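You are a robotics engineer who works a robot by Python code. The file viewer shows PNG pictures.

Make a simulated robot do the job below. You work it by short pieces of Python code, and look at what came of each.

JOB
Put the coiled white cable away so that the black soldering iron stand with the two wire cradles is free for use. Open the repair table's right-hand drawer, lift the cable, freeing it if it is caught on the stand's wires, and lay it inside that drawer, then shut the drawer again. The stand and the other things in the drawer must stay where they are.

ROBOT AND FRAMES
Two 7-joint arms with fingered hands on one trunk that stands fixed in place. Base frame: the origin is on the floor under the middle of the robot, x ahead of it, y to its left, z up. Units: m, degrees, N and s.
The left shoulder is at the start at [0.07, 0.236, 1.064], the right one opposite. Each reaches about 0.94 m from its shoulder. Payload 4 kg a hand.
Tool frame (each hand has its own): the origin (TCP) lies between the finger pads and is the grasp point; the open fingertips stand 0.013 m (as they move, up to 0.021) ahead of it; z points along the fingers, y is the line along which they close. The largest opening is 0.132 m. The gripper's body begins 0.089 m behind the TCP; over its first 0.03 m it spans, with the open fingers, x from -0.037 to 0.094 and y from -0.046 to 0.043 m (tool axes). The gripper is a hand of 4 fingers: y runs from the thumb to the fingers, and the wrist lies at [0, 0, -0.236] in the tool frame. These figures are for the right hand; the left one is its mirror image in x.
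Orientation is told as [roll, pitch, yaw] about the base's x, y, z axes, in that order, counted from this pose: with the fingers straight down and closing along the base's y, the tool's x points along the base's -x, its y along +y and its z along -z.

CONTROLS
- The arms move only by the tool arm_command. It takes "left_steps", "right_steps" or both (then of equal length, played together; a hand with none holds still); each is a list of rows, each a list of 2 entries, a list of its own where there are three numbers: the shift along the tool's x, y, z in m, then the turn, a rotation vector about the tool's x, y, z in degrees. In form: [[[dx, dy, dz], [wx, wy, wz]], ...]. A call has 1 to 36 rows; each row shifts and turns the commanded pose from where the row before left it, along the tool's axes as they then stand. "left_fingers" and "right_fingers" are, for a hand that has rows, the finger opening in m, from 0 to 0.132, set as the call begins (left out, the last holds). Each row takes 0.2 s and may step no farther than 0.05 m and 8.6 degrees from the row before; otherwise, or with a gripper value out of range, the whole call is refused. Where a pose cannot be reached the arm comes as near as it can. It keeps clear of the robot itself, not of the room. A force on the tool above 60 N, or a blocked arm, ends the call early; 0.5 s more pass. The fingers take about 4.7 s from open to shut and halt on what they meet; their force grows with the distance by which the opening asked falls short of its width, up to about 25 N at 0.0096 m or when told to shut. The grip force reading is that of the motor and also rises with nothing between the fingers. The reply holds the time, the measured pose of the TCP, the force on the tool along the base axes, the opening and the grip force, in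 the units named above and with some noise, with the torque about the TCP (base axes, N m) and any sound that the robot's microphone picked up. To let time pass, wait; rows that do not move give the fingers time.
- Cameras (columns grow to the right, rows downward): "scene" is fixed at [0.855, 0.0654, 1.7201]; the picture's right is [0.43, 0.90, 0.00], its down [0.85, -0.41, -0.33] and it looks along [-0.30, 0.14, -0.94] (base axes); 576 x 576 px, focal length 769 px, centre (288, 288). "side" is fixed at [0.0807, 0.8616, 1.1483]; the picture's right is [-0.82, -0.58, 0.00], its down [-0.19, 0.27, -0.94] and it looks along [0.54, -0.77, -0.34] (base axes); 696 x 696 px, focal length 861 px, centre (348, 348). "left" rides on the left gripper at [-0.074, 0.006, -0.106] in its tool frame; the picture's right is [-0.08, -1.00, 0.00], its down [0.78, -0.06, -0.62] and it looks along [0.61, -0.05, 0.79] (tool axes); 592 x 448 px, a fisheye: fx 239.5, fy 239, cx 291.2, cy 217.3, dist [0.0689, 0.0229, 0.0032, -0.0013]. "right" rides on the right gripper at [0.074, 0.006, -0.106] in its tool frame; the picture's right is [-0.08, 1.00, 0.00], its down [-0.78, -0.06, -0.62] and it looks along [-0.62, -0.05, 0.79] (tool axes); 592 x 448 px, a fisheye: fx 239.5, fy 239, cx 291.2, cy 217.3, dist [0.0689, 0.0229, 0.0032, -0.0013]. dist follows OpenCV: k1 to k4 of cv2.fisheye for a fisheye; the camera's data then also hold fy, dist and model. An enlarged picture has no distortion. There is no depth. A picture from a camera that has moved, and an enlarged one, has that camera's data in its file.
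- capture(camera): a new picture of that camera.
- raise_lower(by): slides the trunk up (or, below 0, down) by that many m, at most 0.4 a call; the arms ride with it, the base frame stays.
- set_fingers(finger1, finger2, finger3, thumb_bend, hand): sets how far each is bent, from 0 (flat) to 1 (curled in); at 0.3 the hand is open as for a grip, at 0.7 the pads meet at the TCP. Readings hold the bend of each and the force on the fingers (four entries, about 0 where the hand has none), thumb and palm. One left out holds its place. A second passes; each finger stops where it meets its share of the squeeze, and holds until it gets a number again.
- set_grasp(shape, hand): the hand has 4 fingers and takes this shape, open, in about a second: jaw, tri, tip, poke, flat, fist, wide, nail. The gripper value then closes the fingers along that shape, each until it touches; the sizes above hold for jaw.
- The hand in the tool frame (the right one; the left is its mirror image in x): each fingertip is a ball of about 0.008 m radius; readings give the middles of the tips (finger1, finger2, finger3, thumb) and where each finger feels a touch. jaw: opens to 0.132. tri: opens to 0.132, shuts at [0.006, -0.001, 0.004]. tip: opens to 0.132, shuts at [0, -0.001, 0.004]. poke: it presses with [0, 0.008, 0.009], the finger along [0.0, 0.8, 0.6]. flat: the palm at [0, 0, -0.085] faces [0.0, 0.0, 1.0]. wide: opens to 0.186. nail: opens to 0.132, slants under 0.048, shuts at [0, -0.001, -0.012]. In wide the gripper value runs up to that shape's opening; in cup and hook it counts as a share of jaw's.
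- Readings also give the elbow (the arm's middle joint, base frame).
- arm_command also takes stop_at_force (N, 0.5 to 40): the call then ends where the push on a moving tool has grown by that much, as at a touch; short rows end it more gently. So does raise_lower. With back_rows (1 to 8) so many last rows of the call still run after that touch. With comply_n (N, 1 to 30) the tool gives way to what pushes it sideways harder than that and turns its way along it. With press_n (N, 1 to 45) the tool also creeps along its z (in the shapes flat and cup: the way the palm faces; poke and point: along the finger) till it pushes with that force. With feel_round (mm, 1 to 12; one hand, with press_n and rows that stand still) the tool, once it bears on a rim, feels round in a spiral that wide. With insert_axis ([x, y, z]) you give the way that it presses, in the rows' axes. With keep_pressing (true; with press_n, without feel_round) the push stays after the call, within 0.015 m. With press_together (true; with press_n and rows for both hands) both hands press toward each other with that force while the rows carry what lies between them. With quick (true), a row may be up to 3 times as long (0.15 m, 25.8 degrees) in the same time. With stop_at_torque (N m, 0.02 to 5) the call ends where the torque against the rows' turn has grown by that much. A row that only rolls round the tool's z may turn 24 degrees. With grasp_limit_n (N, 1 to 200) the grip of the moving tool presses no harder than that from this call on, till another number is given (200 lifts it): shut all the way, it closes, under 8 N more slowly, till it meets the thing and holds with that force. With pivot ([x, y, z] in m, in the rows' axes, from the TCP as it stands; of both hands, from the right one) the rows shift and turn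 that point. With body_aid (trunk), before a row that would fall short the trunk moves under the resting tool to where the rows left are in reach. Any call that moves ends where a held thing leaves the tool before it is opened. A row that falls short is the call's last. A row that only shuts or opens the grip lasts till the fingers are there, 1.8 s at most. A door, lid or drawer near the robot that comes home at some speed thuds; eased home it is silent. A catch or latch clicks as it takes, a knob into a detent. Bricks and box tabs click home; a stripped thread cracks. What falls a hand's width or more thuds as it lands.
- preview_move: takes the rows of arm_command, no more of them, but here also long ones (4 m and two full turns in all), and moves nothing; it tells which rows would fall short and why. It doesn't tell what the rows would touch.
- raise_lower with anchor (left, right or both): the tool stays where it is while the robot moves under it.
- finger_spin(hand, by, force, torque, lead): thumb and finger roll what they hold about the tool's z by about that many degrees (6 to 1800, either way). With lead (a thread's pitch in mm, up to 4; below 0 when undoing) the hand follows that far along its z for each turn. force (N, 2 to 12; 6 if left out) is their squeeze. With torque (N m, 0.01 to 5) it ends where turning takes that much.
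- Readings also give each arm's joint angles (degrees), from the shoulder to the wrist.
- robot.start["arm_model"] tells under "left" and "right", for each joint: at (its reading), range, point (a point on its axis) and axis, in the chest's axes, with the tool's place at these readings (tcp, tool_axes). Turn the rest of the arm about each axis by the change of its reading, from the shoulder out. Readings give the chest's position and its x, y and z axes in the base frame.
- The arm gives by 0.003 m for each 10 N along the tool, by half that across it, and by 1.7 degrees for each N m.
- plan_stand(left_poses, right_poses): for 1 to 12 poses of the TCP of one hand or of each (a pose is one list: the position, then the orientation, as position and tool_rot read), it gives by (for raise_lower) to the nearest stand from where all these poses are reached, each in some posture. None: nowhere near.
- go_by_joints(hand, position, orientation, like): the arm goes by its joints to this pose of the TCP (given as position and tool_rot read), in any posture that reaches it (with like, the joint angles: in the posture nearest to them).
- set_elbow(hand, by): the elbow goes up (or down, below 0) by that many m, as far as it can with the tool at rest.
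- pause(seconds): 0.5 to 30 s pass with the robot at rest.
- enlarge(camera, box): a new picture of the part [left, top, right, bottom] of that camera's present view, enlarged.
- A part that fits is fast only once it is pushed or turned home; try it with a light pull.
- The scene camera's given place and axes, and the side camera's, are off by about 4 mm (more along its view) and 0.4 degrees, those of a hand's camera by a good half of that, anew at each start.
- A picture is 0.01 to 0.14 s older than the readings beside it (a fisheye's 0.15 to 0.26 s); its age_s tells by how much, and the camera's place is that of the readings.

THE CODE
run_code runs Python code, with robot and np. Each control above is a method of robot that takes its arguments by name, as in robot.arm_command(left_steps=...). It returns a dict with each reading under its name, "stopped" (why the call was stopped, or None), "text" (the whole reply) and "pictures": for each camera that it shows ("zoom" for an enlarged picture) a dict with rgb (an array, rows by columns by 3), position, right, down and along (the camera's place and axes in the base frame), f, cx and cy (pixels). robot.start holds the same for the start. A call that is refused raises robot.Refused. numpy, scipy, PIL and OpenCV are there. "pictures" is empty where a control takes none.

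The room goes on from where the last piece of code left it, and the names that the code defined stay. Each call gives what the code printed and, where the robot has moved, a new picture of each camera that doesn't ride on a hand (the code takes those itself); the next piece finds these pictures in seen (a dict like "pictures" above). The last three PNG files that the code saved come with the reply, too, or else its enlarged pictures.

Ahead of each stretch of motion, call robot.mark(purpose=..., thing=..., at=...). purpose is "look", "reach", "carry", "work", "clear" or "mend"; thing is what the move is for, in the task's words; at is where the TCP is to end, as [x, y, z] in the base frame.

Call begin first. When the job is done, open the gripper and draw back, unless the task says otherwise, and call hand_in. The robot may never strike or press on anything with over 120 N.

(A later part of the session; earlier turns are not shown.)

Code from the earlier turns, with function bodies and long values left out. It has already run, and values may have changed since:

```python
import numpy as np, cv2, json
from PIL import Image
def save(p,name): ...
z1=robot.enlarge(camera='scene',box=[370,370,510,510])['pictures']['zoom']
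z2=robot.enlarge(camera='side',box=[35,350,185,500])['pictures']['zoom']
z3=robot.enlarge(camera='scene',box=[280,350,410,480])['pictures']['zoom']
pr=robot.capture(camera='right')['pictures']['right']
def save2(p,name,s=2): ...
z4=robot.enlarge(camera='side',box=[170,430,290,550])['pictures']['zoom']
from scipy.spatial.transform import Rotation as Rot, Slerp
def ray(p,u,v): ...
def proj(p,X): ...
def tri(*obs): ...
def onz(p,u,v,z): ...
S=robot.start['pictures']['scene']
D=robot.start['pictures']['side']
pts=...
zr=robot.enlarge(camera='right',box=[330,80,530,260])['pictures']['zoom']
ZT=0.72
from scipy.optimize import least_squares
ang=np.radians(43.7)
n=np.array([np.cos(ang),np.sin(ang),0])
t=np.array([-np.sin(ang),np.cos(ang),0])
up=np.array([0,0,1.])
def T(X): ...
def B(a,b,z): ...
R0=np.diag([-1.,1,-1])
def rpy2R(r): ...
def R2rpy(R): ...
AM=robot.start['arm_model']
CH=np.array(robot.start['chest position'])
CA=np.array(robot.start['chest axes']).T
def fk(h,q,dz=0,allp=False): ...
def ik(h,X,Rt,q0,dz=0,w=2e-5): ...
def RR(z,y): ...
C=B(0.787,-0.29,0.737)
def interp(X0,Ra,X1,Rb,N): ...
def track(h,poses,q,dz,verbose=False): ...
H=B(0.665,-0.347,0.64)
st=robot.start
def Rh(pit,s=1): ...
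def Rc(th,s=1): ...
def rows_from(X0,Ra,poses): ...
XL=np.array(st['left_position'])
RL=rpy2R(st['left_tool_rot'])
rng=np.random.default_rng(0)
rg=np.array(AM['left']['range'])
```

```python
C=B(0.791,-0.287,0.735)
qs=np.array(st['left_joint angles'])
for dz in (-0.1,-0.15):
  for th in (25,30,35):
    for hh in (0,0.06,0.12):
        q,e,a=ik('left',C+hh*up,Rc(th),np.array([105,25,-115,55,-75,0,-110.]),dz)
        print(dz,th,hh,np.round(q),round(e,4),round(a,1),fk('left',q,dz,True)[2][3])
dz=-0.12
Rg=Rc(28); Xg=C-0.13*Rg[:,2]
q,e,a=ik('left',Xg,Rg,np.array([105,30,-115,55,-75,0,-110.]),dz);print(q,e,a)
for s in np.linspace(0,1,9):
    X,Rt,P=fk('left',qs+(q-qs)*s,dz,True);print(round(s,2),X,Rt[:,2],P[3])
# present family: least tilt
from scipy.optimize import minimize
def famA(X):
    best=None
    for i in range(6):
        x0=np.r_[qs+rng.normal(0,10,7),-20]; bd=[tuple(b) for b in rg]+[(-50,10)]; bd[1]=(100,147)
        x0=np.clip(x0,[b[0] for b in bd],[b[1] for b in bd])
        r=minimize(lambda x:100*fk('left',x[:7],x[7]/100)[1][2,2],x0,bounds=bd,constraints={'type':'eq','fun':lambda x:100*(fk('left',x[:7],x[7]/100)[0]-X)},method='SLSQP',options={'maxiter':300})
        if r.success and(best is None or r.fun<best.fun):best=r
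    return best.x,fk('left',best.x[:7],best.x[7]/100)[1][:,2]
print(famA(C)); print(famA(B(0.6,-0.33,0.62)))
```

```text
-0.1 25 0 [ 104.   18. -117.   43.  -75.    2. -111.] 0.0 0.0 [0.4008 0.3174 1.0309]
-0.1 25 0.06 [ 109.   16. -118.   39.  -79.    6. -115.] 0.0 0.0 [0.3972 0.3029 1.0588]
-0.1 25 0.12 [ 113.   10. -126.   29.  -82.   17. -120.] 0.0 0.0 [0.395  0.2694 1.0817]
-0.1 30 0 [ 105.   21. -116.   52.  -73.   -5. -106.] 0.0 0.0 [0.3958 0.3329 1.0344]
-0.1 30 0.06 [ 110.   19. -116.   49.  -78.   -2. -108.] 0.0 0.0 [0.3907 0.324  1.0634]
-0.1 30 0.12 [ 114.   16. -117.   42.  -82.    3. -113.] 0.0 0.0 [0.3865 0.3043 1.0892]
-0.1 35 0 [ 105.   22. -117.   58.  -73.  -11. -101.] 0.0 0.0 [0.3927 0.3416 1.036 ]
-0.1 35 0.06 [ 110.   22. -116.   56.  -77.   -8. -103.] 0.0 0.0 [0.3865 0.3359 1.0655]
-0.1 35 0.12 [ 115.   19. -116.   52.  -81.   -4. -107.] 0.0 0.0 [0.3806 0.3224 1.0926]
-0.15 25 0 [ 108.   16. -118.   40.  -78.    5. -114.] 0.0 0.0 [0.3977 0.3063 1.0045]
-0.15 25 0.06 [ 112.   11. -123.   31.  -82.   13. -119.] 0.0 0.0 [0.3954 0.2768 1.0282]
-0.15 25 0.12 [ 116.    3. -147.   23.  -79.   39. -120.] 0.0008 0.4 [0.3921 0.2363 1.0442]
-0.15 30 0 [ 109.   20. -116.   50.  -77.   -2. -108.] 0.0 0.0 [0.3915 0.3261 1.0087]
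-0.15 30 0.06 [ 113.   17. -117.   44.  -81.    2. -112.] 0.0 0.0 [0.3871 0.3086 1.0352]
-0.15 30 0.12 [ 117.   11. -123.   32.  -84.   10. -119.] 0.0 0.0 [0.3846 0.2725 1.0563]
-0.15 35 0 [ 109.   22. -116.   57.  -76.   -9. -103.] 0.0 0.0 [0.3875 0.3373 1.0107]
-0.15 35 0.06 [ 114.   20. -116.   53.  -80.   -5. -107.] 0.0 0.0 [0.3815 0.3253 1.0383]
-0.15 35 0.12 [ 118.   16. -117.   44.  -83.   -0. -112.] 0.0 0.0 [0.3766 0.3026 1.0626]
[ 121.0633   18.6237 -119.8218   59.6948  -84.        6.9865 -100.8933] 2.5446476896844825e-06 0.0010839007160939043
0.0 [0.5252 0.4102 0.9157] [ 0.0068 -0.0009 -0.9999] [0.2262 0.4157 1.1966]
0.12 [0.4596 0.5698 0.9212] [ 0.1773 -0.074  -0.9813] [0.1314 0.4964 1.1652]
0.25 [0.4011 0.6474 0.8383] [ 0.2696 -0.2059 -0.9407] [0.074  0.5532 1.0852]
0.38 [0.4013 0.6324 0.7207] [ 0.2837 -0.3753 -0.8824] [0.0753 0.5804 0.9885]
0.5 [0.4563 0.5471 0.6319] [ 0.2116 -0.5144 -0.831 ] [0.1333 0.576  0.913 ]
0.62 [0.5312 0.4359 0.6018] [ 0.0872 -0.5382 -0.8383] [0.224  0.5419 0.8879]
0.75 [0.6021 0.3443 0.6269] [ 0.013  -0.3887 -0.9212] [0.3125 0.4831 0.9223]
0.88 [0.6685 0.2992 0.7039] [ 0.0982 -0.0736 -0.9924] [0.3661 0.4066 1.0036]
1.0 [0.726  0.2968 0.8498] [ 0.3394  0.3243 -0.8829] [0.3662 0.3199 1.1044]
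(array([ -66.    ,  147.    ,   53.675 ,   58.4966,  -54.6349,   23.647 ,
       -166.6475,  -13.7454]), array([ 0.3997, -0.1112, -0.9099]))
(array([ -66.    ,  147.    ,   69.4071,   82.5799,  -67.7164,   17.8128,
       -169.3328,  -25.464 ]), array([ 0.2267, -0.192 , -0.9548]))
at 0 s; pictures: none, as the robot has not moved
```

```python
def Rt_(th,az,roll=0):
    a=np.radians(az); d=np.array([np.cos(a),np.sin(a),0]); y=np.array([-np.sin(a),np.cos(a),0])
    R=RR(d*np.sin(np.radians(th))-up*np.cos(np.radians(th)),y)
    return Rot.from_rotvec(d*np.radians(roll)).as_matrix()@R
RC=B(0.791,-0.317,0.735)
qA=np.array([-60,145,55,70,-60,15,-150.])
for dz in(-0.12,-0.16,-0.2):
    for az in(0,10,20,30):
        out=[]
        for th in(28,32,36,40):
            Rg=Rt_(th,az); X=RC+0.03*Rg[:,1]
            q,e,a=ik('left',X,Rg,qA,dz); q2,e2,a2=ik('left',X+0.06*up,Rg,q,dz)
            out.append((th,round(float(e),3),round(float(e2),3)))
        print(dz,az,out)
    for pos in[(0.58,-0.25),(0.58,-0.35),(0.58,-0.45),(0.53,-0.45)]:
        print('  drawer',pos,[(az,round(float(ik('left',B(*pos,0.62),Rt_(33,az),qA,dz)[1]),3)) for az in(10,0,-15,-30)])
```

```text
-0.12 0 [(28, 0.004, 0.003), (32, 0.0, 0.0), (36, 0.0, 0.0), (40, 0.0, 0.0)]
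-0.12 10 [(28, 0.006, 0.004), (32, 0.0, 0.0), (36, 0.0, 0.0), (40, 0.0, 0.0)]
-0.12 20 [(28, 0.009, 0.008), (32, 0.005, 0.003), (36, 0.002, 0.0), (40, 0.0, 0.0)]
-0.12 30 [(28, 0.014, 0.012), (32, 0.012, 0.009), (36, 0.009, 0.006), (40, 0.007, 0.004)]
  drawer (0.58, -0.25) [(10, 0.0), (0, 0.0), (-15, 0.0), (-30, 0.0)]
  drawer (0.58, -0.35) [(10, 0.032), (0, 0.024), (-15, 0.012), (-30, 0.002)]
  drawer (0.58, -0.45) [(10, 0.085), (0, 0.079), (-15, 0.072), (-30, 0.068)]
  drawer (0.53, -0.45) [(10, 0.087), (0, 0.081), (-15, 0.074), (-30, 0.068)]
-0.16 0 [(28, 0.003, 0.005), (32, 0.0, 0.0), (36, 0.0, 0.0), (40, 0.0, 0.0)]
-0.16 10 [(28, 0.004, 0.006), (32, 0.0, 0.0), (36, 0.0, 0.0), (40, 0.0, 0.0)]
-0.16 20 [(28, 0.008, 0.009), (32, 0.003, 0.004), (36, 0.0, 0.0), (40, 0.0, 0.0)]
-0.16 30 [(28, 0.013, 0.013), (32, 0.009, 0.01), (36, 0.007, 0.006), (40, 0.004, 0.004)]
  drawer (0.58, -0.25) [(10, 0.0), (0, 0.0), (-15, 0.0), (-30, 0.0)]
  drawer (0.58, -0.35) [(10, 0.022), (0, 0.013), (-15, 0.0), (-30, 0.0)]
  drawer (0.58, -0.45) [(10, 0.069), (0, 0.063), (-15, 0.055), (-30, 0.049)]
  drawer (0.53, -0.45) [(10, 0.072), (0, 0.065), (-15, 0.056), (-30, 0.049)]
-0.2 0 [(28, 0.004, 0.008), (32, 0.0, 0.001), (36, 0.0, 0.0), (40, 0.0, 0.0)]
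-0.2 10 [(28, 0.005, 0.009), (32, 0.0, 0.003), (36, 0.0, 0.0), (40, 0.0, 0.0)]
-0.2 20 [(28, 0.008, 0.011), (32, 0.003, 0.006), (36, 0.0, 0.002), (40, 0.0, 0.0)]
-0.2 30 [(28, 0.013, 0.015), (32, 0.009, 0.012), (36, 0.006, 0.008), (40, 0.003, 0.005)]
  drawer (0.58, -0.25) [(10, 0.0), (0, 0.0), (-15, 0.0), (-30, 0.0)]
  drawer (0.58, -0.35) [(10, 0.015), (0, 0.007), (-15, 0.0), (-30, 0.0)]
  drawer (0.58, -0.45) [(10, 0.058), (0, 0.051), (-15, 0.041), (-30, 0.034)]
  drawer (0.53, -0.45) [(10, 0.061), (0, 0.054), (-15, 0.043), (-30, 0.035)]
at 0 s; pictures: none, as the robot has not moved
```

```python
last=robot.start
def pose(h,r=None):
    r=r or last; return np.array(r[h+'_position']),rpy2R(r[h+'_tool_rot'])
def ease(N,k=0.25):
    s=np.linspace(0,1,401); v=np.minimum(1,np.minimum(s,1-s)/k+0.15); c=np.r_[0,np.cumsum((v[1:]+v[:-1])/2)]; c/=c[-1]
    return np.interp(np.linspace(0,1,N+1)[1:],s,c)
def path(X0,Ra,X1,Rb,N,ctrl=()):
    from math import comb
    sl=Slerp([0,1],Rot.from_matrix([Ra,Rb])); Pn=[np.array(X0)]+[np.array(c) for c in ctrl]+[np.array(X1)]; m=len(Pn)-1
    return [(sum(comb(m,i)*s**i*(1-s)**(m-i)*Pn[i] for i in range(m+1)),sl(min(s,1)).as_matrix()) for s in ease(N)]
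def show(r,hs=('left','right')):
    print('t',r['time_s'],'stopped',r['stopped'],'chest',r['chest position'])
    for h in hs:
        print(h,'T',T(r[h+'_position']),'rot',r[h+'_tool_rot'],'F(T)',T(r[h+'_contact_force']),'M',r[h+'_wrist_torque'],'w',r[h+'_width'],'grip',r[h+'_finger_force'],'ff',r[h+'_finger forces'],'bend',r[h+'_bend'],'q',r[h+'_joint angles'])
        print('   tips',r[h+'_fingertips'])
    for k in r:
        if k not in robot.start: print(k,r[k])
H=B(0.665,-0.347,0.64); RH=Rh(15); pre=H-0.07*RH[:,2]
robot.mark(purpose='reach',thing="the repair table's right-hand drawer handle",at=[float(v) for v in H])
last=robot.raise_lower(by=-0.16); show(last)
X0,Ra=pose('right'); rows=rows_from(X0,Ra,path(X0,Ra,pre,RH,18))
print(max(np.linalg.norm(r[0]) for r in rows),max(np.linalg.norm(r[1]) for r in rows))
pv=robot.preview_move(right_steps=rows)['text']; print(pv)
if 'would fall short' not in pv:
    last=robot.arm_command(right_steps=rows,right_fingers=0.05); show(last,['right'])
    pr1=robot.capture(camera='right')['pictures']['right']; save2(pr1,'r.png')
```

```text
t 2.6 stopped None chest [0.0034, 0.0014, 0.9039]
left T [ 0.6665 -0.0681  0.8745] rot [-0.2, -0.1, 0.1] F(T) [ 0.1912  0.9238 -0.1   ] M [-0.02, 0.01, -0.02] w 0.1318 grip 0.1 ff [0.1, 0.0, 0.0, 0.0, 0.1, 0.2] bend [0.3, 0.3, 0.3, 0.3] q [-26.5, 146.4, 26.6, 81.2, -83.9, 49.7, -158.8]
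   tips [[-0.0235, 0.0745, 0.0047], [0.0001, 0.0743, 0.0041], [0.0223, 0.0742, 0.0046], [-0.0007, -0.0762, 0.0037]]
right T [ 0.4001 -0.4336  0.8199] rot [-0.1, 0.0, 0.0] F(T) [ 0.3454  0.3615 -0.8   ] M [0.0, -0.02, 0.0] w 0.1321 grip 0.1 ff [0.0, 0.1, 0.0, 0.0, 0.1, 0.0] bend [0.3, 0.3, 0.3, 0.3] q [129.0, 1.8, -118.3, 66.8, -83.8, 45.7, 57.4]
   tips [[0.0225, 0.0739, 0.0046], [0.0003, 0.0731, 0.005], [-0.0232, 0.0748, 0.0047], [-0.0007, -0.0747, 0.0033]]
0.018270969089356773 5.857962636834444
every row is in reach
right fingertips at the last pose, as now bent (base frame): [[0.671, 0.194, 0.729], [0.686, 0.177, 0.729], [0.702, 0.161, 0.729], [0.658, 0.15, 0.585]]
t 7.1 stopped None chest [0.0034, 0.0005, 0.9033]
right T [ 0.5958 -0.3453  0.6581] rot [75.1, 0.0, -46.4] F(T) [-0.0563 -0.6378  0.    ] M [-0.01, 0.04, 0.04] w 0.0499 grip 0.0 ff [0.0, 0.0, 0.0, 0.0, 0.0, 0.0] bend [0.55, 0.55, 0.55, 0.55] q [79.3, 19.5, -106.4, 94.3, 9.0, -32.3, 85.4]
   tips [[0.0231, 0.0331, 0.0049], [0.0001, 0.0334, 0.0047], [-0.0227, 0.0332, 0.0046], [-0.0004, -0.0352, 0.0037]]
right joints allow a turn about the tool's z of [160.0, -290.0]
at 7 s; pictures: scene, side, r.png
```

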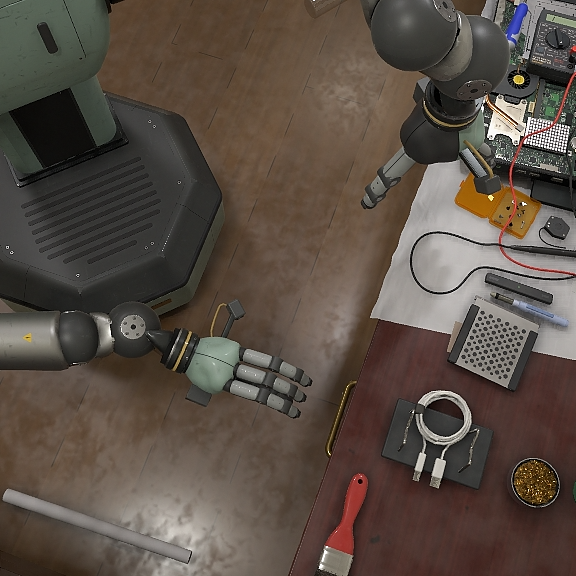

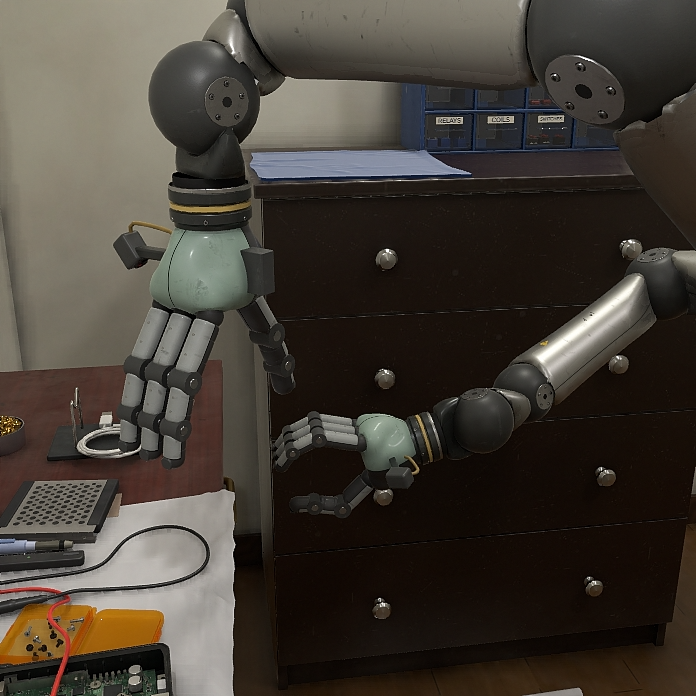

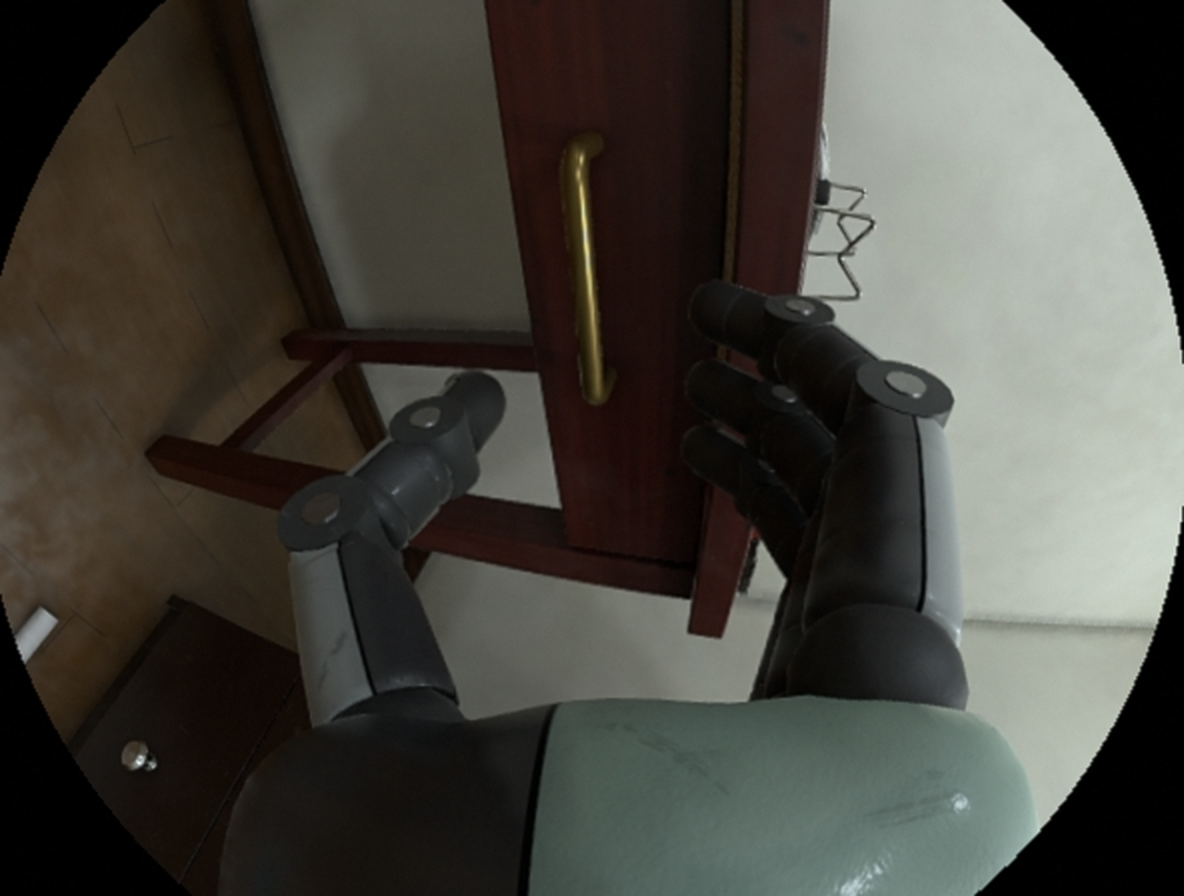

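```python
def gsave(p,name,s=2,g=0.6):
    im=np.asarray(p['rgb']).astype(float); Image.fromarray((255*(im/255)**g).astype(np.uint8)).resize((im.shape[1]*s,im.shape[0]*s),Image.LANCZOS).save(name)
zh=robot.enlarge(camera='right',box=[215,55,375,215])['pictures']['zoom']; gsave(zh,'zh.png')
zs=robot.enlarge(camera='right',box=[360,50,470,160])['pictures']['zoom']; gsave(zs,'zs.png',1)
zd=robot.enlarge(camera='side',box=[255,385,435,565])['pictures']['zoom']; gsave(zd,'zd.png',1)
for o in [((z3,305,160),(pr1,575/2,157/2)),((z3,212,443),(pr1,595/2,393/2))]:
    X,e=tri(*o);print(T(X),e)
X,e=tri((zr,281/2,690/2),(pr1,595/2,393/2));print(T(X),e)
```

```text
[ 0.6646 -0.2942  0.6402] [0.0056682842107193, 0.005668284210719265]
[ 0.6677 -0.3927  0.6403] [0.002740960718319575, 0.0027409607183196583]
[ 0.6721 -0.391   0.6406] [0.0012578370243486521, 0.0012578370243487512]
at 7 s; pictures: zh.png, zs.png, zd.png
```

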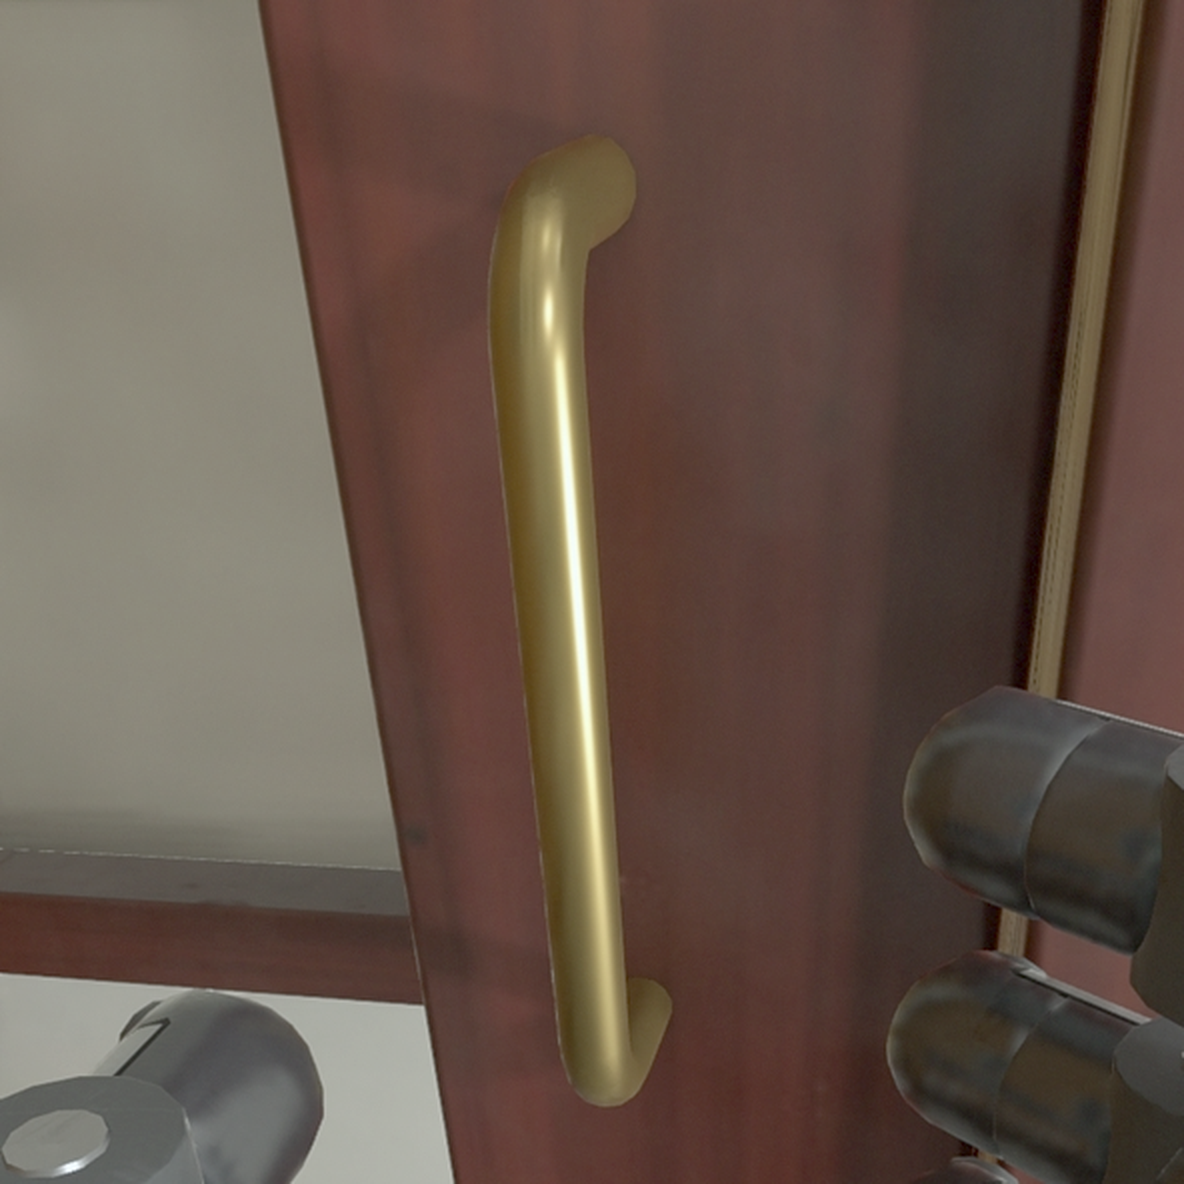

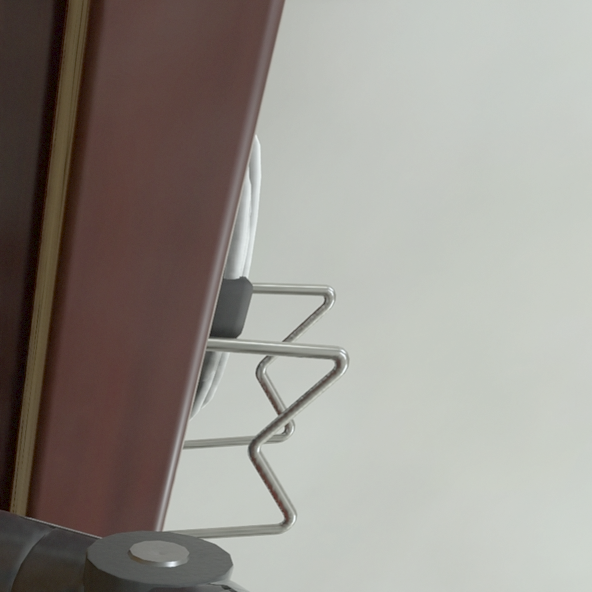

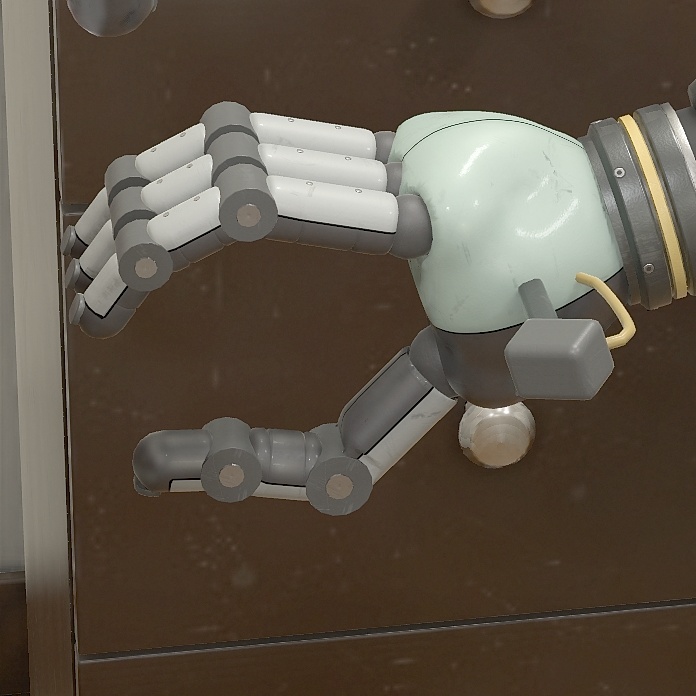

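```python
obs={}
def add(k,cam,p,u,v): obs.setdefault(k,[]).append((cam,p,u,v))
for k,(a,b) in pts.items():
    if k!='strap': add(k,'scene',z1,*a); add(k,'side',z2,*b)
add('tall near top','right',zs,330,294);add('tall far top','right',zs,290,432);add('short near top','right',zs,342,358);add('short far top','right',zs,290,522)
add('hfar','scene',z3,212,443);add('hfar','side',z4,346,295);add('hfar','right',zr,281/2,690/2);add('hfar','right',zh,603/2,1062/2)
add('hnear','scene',z3,305,160);add('hnear','right',zh,545/2,225/2)
add('corner','side',D,222,361);add('corner','right',zr,20/2,995/2)
add('clothc','scene',S,371,317);add('clothc','side',z4,374,362);add('clothc','right',zr,764/2,455/2)
add('brush','scene',S,360,479);add('brush','side',D,185,404)
for i,(a,b) in enumerate([((385,379),(439,388)),((383,495),(476,313)),((381,608),(498,265)),((619,364),(147,192)),((606,477),(255,159)),((594,587),(327,143))]):
    add('k%d'%i,'side',D,*a);add('k%d'%i,'right',pr,b[0]/2,b[1]/2)
add('tube1','scene',S,5,496);add('tube1','right',pr,399/2,116/2);add('tube2','scene',S,191,557);add('tube2','right',pr,558/2,228/2)
Xr,Rr_=pose('right'); tp=[Xr+Rr_@np.array(v) for v in last['right_fingertips']]
known=[('side',zd,103,312,tp[0]),('side',zd,158,457,tp[3]),('right',zh,975/2,795/2,tp[0]),('right',zh,950/2,1045/2,tp[1]),('right',zh,245/2,1085/2,tp[3])]
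for c,p,u,v,X in known: print(c,(u,v),proj(p,X))
CAMS=['scene','side','right','left']
def corr(p,c,x):
    o=x[6*CAMS.index(c):6*CAMS.index(c)+6]; A=np.c_[p['right'],p['down'],p['along']]; A2=A@Rot.from_rotvec(o[3:]).as_matrix()
    q=dict(p); q['position']=np.array(p['position'])+A@o[:3]; q['right'],q['down'],q['along']=A2.T; return q
def BA():
    keys=list(obs); x0=np.r_[np.zeros(24),np.concatenate([tri(*[(p,u,v) for c,p,u,v in obs[k]])[0] for k in keys])]
    sg=np.r_[[.003,.003,.005,.005,.005,.005]*2,[.002,.002,.003,.004,.004,.004]*2]
    def f(x):
        r=[x[:24]/sg]
        for i,k in enumerate(keys):
            X=x[24+3*i:27+3*i]
            for c,p,u,v in obs[k]:
                d=np.linalg.norm(X-p['position']); s=np.hypot(0.8,0.0008*p['f']/d)
                r.append((proj(corr(p,c,x),X)-[u,v])/s)
        for c,p,u,v,X in known:
            d=np.linalg.norm(X-p['position']); r.append((proj(corr(p,c,x),X)-[u,v])/(0.0015*p['f']/d))
        return np.concatenate(r)
    s=least_squares(f,x0,loss='soft_l1',x_scale=0.003); print('cost',s.cost,len(s.fun)); print(s.x[:24].reshape(4,6))
    return s.x[:24],{k:s.x[24+3*i:27+3*i] for i,k in enumerate(keys)}
CX,PT=BA()
for k,v in PT.items(): print(k,T(v))
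zhc=corr(zh,'right',CX)
for (u,v) in((597,182),(643,1010)):
    o,d=ray(zhc,u/2,v/2);o=T(o);d=T(d)
    print([o+d*(a-o[0])/d[0] for a in(0.69,0.695,0.70,0.705)])
```

```text
side (103, 312) [ 72.1525 309.8876]
side (158, 457) [133.7668 460.3829]
right (487.5, 397.5) [479.2957 402.8888]
right (475.0, 522.5) [470.2853 527.0974]
right (122.5, 542.5) [ 85.5415 557.3439]
cost 23.911347977020974 152
[[ 0.0009 -0.001  -0.0003  0.0037  0.0032 -0.0016]
 [-0.0028 -0.0004 -0.0006  0.0003 -0.0048  0.0031]
 [-0.0019  0.0014 -0.0008  0.0034  0.0001 -0.005 ]
 [ 0.     -0.      0.     -0.      0.     -0.    ]]
standcorner near-front [ 0.732  -0.3065  0.7291]
standcorner far-front [ 0.7339 -0.3835  0.7289]
standcorner near-back [ 0.8599 -0.3027  0.73  ]
standcorner far-back [ 0.8618 -0.3802  0.73  ]
tall near top [ 0.8309 -0.3218  0.7834]
tall far top [ 0.8321 -0.3638  0.7836]
short near top [ 0.7515 -0.3241  0.7685]
short far top [ 0.7526 -0.3661  0.7685]
tall far foot [ 0.8323 -0.3687  0.7307]
short far foot [ 0.7529 -0.3707  0.73  ]
usbA tip [ 0.8074 -0.3986  0.7364]
usbC tip [ 0.7835 -0.3991  0.7349]
cable end [ 0.7934 -0.3422  0.7433]
hfar [ 0.6688 -0.3891  0.6391]
hnear [ 0.665  -0.2879  0.6399]
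corner [ 0.6728 -0.5959  0.7203]
clothc [ 0.6624 -0.2117  0.7197]
brush [ 0.7181 -0.4211  0.7311]
k0 [ 0.4162 -0.7014  0.6352]
k1 [ 0.4179 -0.6986  0.4256]
k2 [ 0.4183 -0.7017  0.1962]
k3 [ 0.0148 -0.7114  0.6338]
k4 [ 0.0168 -0.709   0.4221]
k5 [ 0.0163 -0.711   0.192 ]
tube1 [ 0.0511 -0.6379 -0.0035]
tube2 [ 0.477  -0.61    0.0006]
[array([ 0.69  , -0.2857,  0.6393]), array([ 0.695, -0.286,  0.638]), array([ 0.7   , -0.2864,  0.6367]), array([ 0.705 , -0.2867,  0.6355])]
[array([ 0.69  , -0.3938,  0.64  ]), array([ 0.695 , -0.3969,  0.6387]), array([ 0.7   , -0.4   ,  0.6375]), array([ 0.705 , -0.4031,  0.6362])]
at 7 s; pictures: none, as the robot has not moved
```

```python
Sc=corr(S,'scene',CX); z3c=corr(z3,'scene',CX)
print([T(x) for x in(onz(Sc,378,321,ZT),onz(z3c,391,0,ZT),onz(z3c,187,575,ZT),onz(Sc,289,575,ZT))])
H=B(0.6675,-0.339,0.640)
robot.mark(purpose='reach',thing="the repair table's right-hand drawer handle",at=[float(v) for v in H])
X0,Ra=pose('right')
last=robot.arm_command(right_steps=rows_from(X0,Ra,interp(X0,Ra,H,RH,8)),right_fingers=0.034,stop_at_force=5); show(last,['right'])
pr2=robot.capture(camera='right')['pictures']['right']
zh2=robot.enlarge(camera='right',box=[195,85,395,285])['pictures']['zoom']; gsave(zh2,'zh.png')
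z5=robot.enlarge(camera='scene',box=[280,350,410,480])['pictures']['zoom']; save(z5,'z3.png')
z6=robot.enlarge(camera='side',box=[190,430,310,550])['pictures']['zoom']; gsave(z6,'z4.png',1)
```

```text
[array([ 0.6736, -0.2129,  0.72  ]), array([ 0.6743, -0.2561,  0.72  ]), array([ 0.6743, -0.4376,  0.72  ]), array([ 0.675 , -0.5583,  0.72  ])]
t 10.6 stopped None chest [0.0038, 0.0012, 0.9035]
right T [ 0.6662 -0.3385  0.6399] rot [75.1, 0.0, -46.4] F(T) [-0.0064  0.2828  0.    ] M [-0.04, -0.02, -0.02] w 0.0337 grip 0.0 ff [0.0, 0.0, 0.0, 0.0, 0.0, 0.0] bend [0.6, 0.6, 0.6, 0.6] q [76.5, 8.2, -104.6, 75.9, 7.1, -25.6, 86.9]
   tips [[0.0227, 0.0253, 0.0054], [0.0001, 0.0253, 0.0046], [-0.023, 0.0252, 0.005], [0.0004, -0.0259, 0.0035]]
right joints allow a turn about the tool's z of [160.0, -300.0]
at 11 s; pictures: scene, side, zh.png, z3.png, z4.png
```

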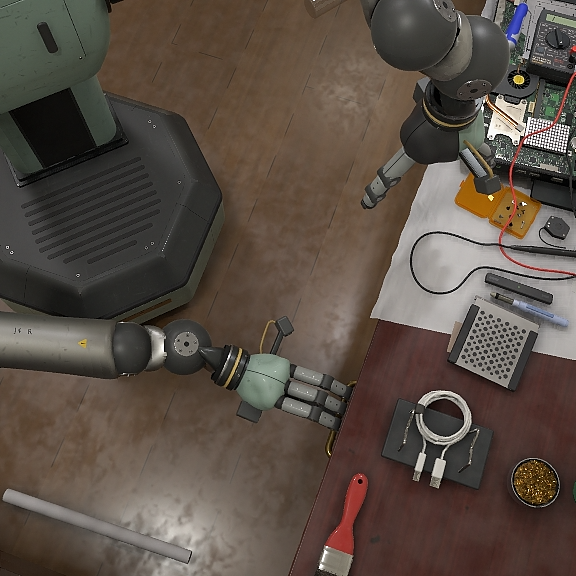

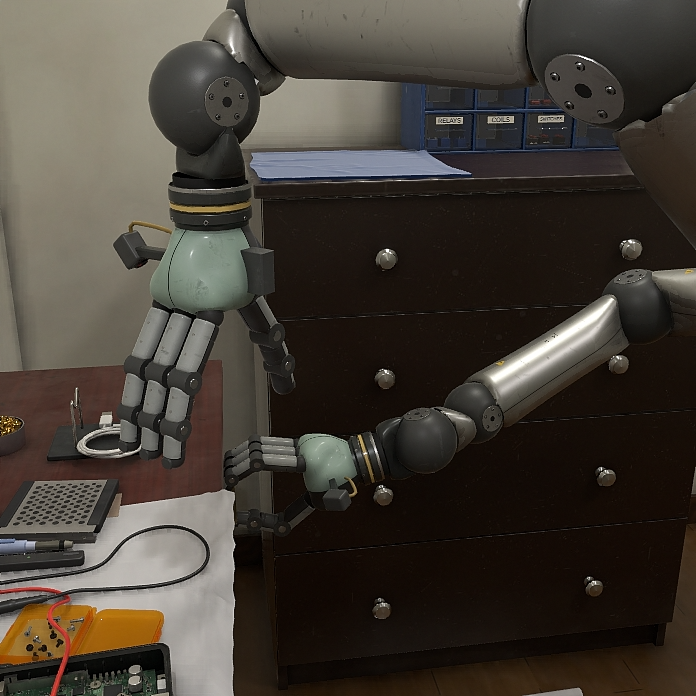

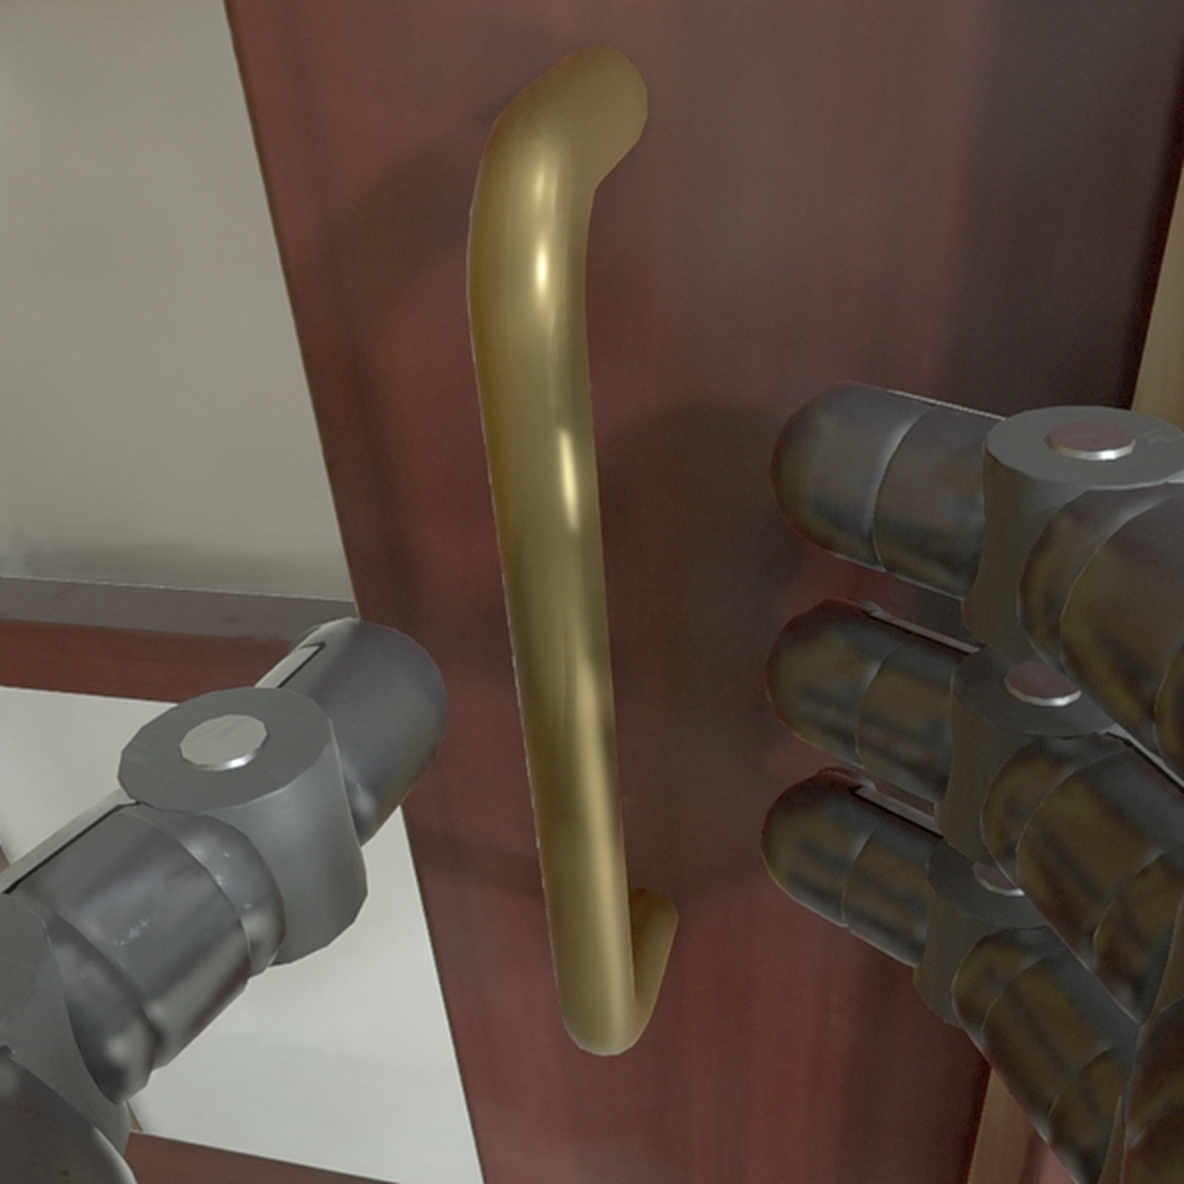

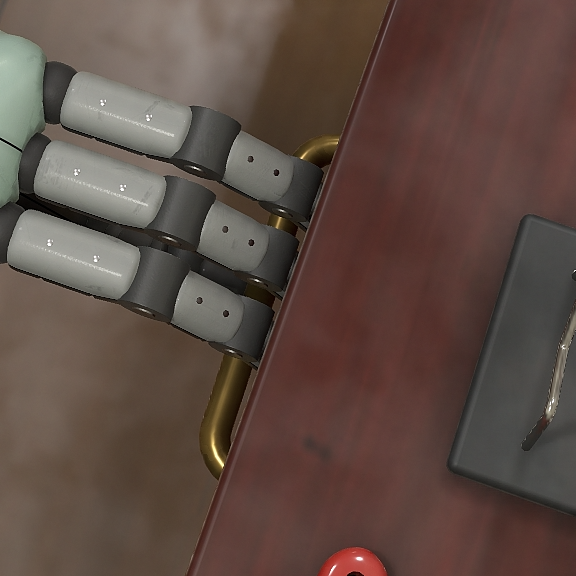

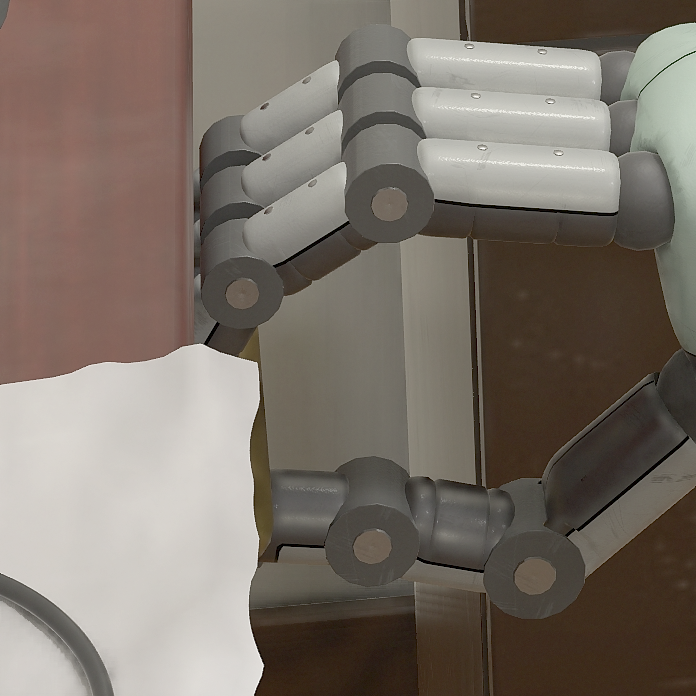

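```python
add('foot1','right',zh,597/2,182/2);add('foot1','right',zh2,602/2,103/2)
add('foot2','right',zh,643/2,1010/2);add('foot2','right',zh2,648/2,918/2)
add('hfar','right',zh2,606/2,1012/2);add('hnear','right',zh2,536/2,165/2)
CX,PT=BA()
Xr,Rr_=pose('right')
for k in('foot1','foot2','hfar','hnear'): print(k,T(PT[k]),Rr_.T@(PT[k]-Xr))
mid=Rr_.T@((PT['hfar']+PT['hnear'])/2-Xr); print(mid)
Z=[[0,0,0],[0,0,0]]
if mid[2]<0.003:
    last=robot.arm_command(right_steps=[Z],right_fingers=0.0); show(last,['right']); print(last['text'])
    zh3=robot.enlarge(camera='right',box=[195,85,395,285])['pictures']['zoom']; gsave(zh3,'zh.png',1)
```

```text
cost 25.168313249403198 164
[[ 0.001  -0.0011 -0.0008  0.004   0.0032 -0.0013]
 [-0.0029 -0.0005 -0.0016  0.0002 -0.0045  0.0033]
 [-0.002   0.0018 -0.0014  0.0044  0.0004 -0.0056]
 [ 0.     -0.      0.     -0.      0.     -0.    ]]
foot1 [ 0.6827 -0.285   0.641 ] [0.0535 0.0053 0.0156]
foot2 [ 0.6984 -0.3992  0.6378] [-0.0606  0.0062  0.0317]
hfar [ 0.6689 -0.3887  0.6389] [-0.0502 -0.0002  0.0029]
hnear [ 0.6651 -0.2871  0.6397] [ 0.0513 -0.0005 -0.0011]
[ 0.0005 -0.0003  0.0009]
t 13.0 stopped None chest [0.004, 0.0014, 0.9035]
right T [ 0.6668 -0.3384  0.6394] rot [75.2, 0.0, -46.4] F(T) [ 1.9858 -0.2379 -0.4   ] M [0.01, -0.01, -0.02] w 0.008 grip 25.3 ff [6.7, 7.1, 7.2, 0.0, 20.9, 0.1] bend [0.71, 0.7, 0.7, 0.66] q [76.5, 8.1, -104.6, 75.8, 7.2, -25.6, 86.9]
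   tips [[0.0229, 0.0068, 0.0049], [-0.0005, 0.0066, 0.0052], [-0.0223, 0.0071, 0.0049], [-0.0006, -0.0142, 0.0015]]
left_mean force [-0.05, 0.13, 0.13]
right_mean force [0.3, -0.09, 0.08]
right_touch [[0.0233, 0.0017, 0.0046], [0.0004, 0.0021, 0.0039], [-0.0229, 0.001, 0.0034], [0.0002, -0.0079, 0.0024]]
right joints allow a turn about the tool's z of [160.0, -300.0]
time_s: 13.0
left_position: [0.5305, 0.4127, 0.8729]
left_tool_rot: [-0.2, 0.0, 0.1]
left_contact_force: [-0.1, -0.5, 0.7]
left_mean force: [-0.05, 0.13, 0.13]
left_wrist_torque: [0.02, -0.01, 0.02]
left_width: 0.1318
left_finger_force: 0.1
left_shape: jaw
left_bend: [0.3, 0.3, 0.3, 0.3]
left_finger forces: [0.0, 0.1, 0.1, 0.0, 0.0, 0.0]
left_fingertips: [[-0.0235, 0.0745, 0.0047], [0.0001, 0.0743, 0.0041], [0.0223, 0.0742, 0.0046], [-0.0007, -0.0762, 0.0037]]
left_joint angles: [-26.6, 146.4, 26.7, 81.3, -83.9, 49.7, -158.7]
left_elbow: [0.2274, 0.4167, 1.1584]
right_position: [0.7159, 0.216, 0.6394]
right_tool_rot: [75.2, 0.0, -46.4]
right_contact_force: [1.6, 1.2, -0.4]
right_mean force: [0.3, -0.09, 0.08]
right_wrist_torque: [0.01, -0.01, -0.02]
right_width: 0.008
right_finger_force: 25.3
right_shape: jaw
right_bend: [0.71, 0.7, 0.7, 0.66]
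right_finger forces: [6.7, 7.1, 7.2, 0.0, 20.9, 0.1]
right_fingertips: [[0.0229, 0.0068, 0.0049], [-0.0005, 0.0066, 0.0052], [-0.0223, 0.0071, 0.0049], [-0.0006, -0.0142, 0.0015]]
right_touch: [[0.0233, 0.0017, 0.0046], [0.0004, 0.0021, 0.0039], [-0.0229, 0.001, 0.0034], [0.0002, -0.0079, 0.0024]]
right_joint angles: [76.5, 8.1, -104.6, 75.8, 7.2, -25.6, 86.9]
right_elbow: [0.4067, -0.2545, 0.8141]
right joints allow a turn about the tool's z of: [160.0, -300.0]
trunk travel left (down, up): [-0.383, 0.557]
chest position: [0.004, 0.0014, 0.9035]
chest axes: [[1.0, 0.0001, -0.0041], [-0.0001, 1.0, -0.0015], [0.0041, 0.0015, 1.0]]
at 13 s; pictures: scene, side, zh.png
```

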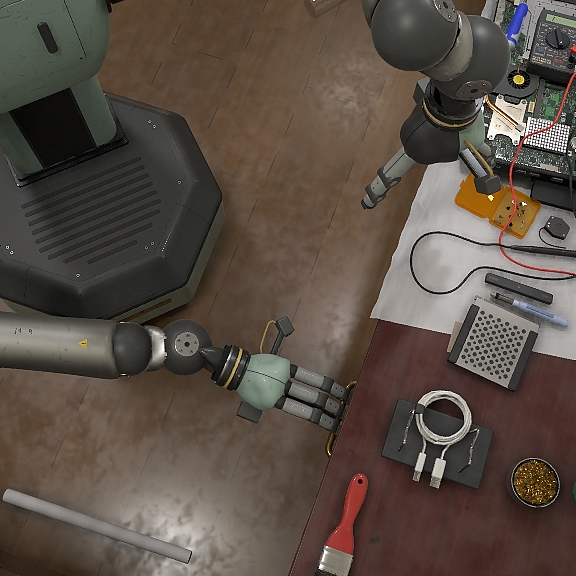

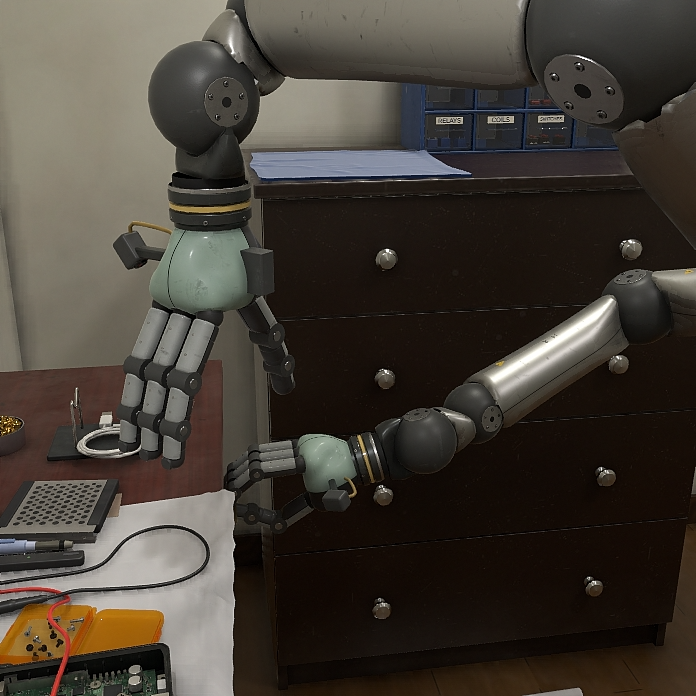

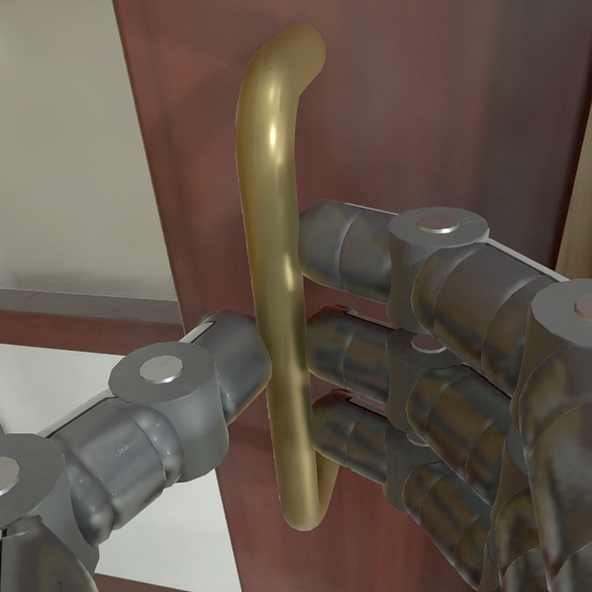

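```python
print('table back',T(onz(corr(zr,'right',CX),1125/2,890/2,ZT)))
H0,RH0=pose('right')
Xo=H0-0.20*n
robot.mark(purpose='work',thing="the repair table's right-hand drawer",at=[float(v) for v in Xo])
last=robot.arm_command(right_steps=rows_from(H0,RH0,path(H0,RH0,Xo,RH0,20)),comply_n=6); show(last,['right'])
z7=robot.enlarge(camera='scene',box=[120,226,470,576])['pictures']['zoom']; gsave(z7,'z7.png',2,0.8)
```

```text
table back [ 1.0411 -0.1547  0.72  ]
t 17.3 stopped None chest [0.0044, 0.0007, 0.9039]
right T [ 0.4674 -0.3435  0.6401] rot [74.9, -0.2, -46.4] F(T) [ 3.001  -7.5706  0.6   ] M [0.0, -0.03, -0.05] w 0.008 grip 24.6 ff [6.4, 6.9, 6.7, 0.0, 21.8, 0.0] bend [0.71, 0.71, 0.7, 0.66] q [73.1, 36.5, -109.8, 117.0, 21.6, -37.4, 68.8]
   tips [[0.0229, 0.0068, 0.0049], [-0.0005, 0.0066, 0.0052], [-0.0223, 0.0071, 0.0049], [-0.0006, -0.0142, 0.0015]]
right_touch [[0.0244, 0.0015, 0.0044], [0.0002, 0.0005, 0.0037], [-0.0228, 0.0017, 0.0052], [-0.0004, -0.0085, 0.0028]]
right joints allow a turn about the tool's z of [160.0, -260.0]
at 17 s; pictures: scene, side, z7.png
```

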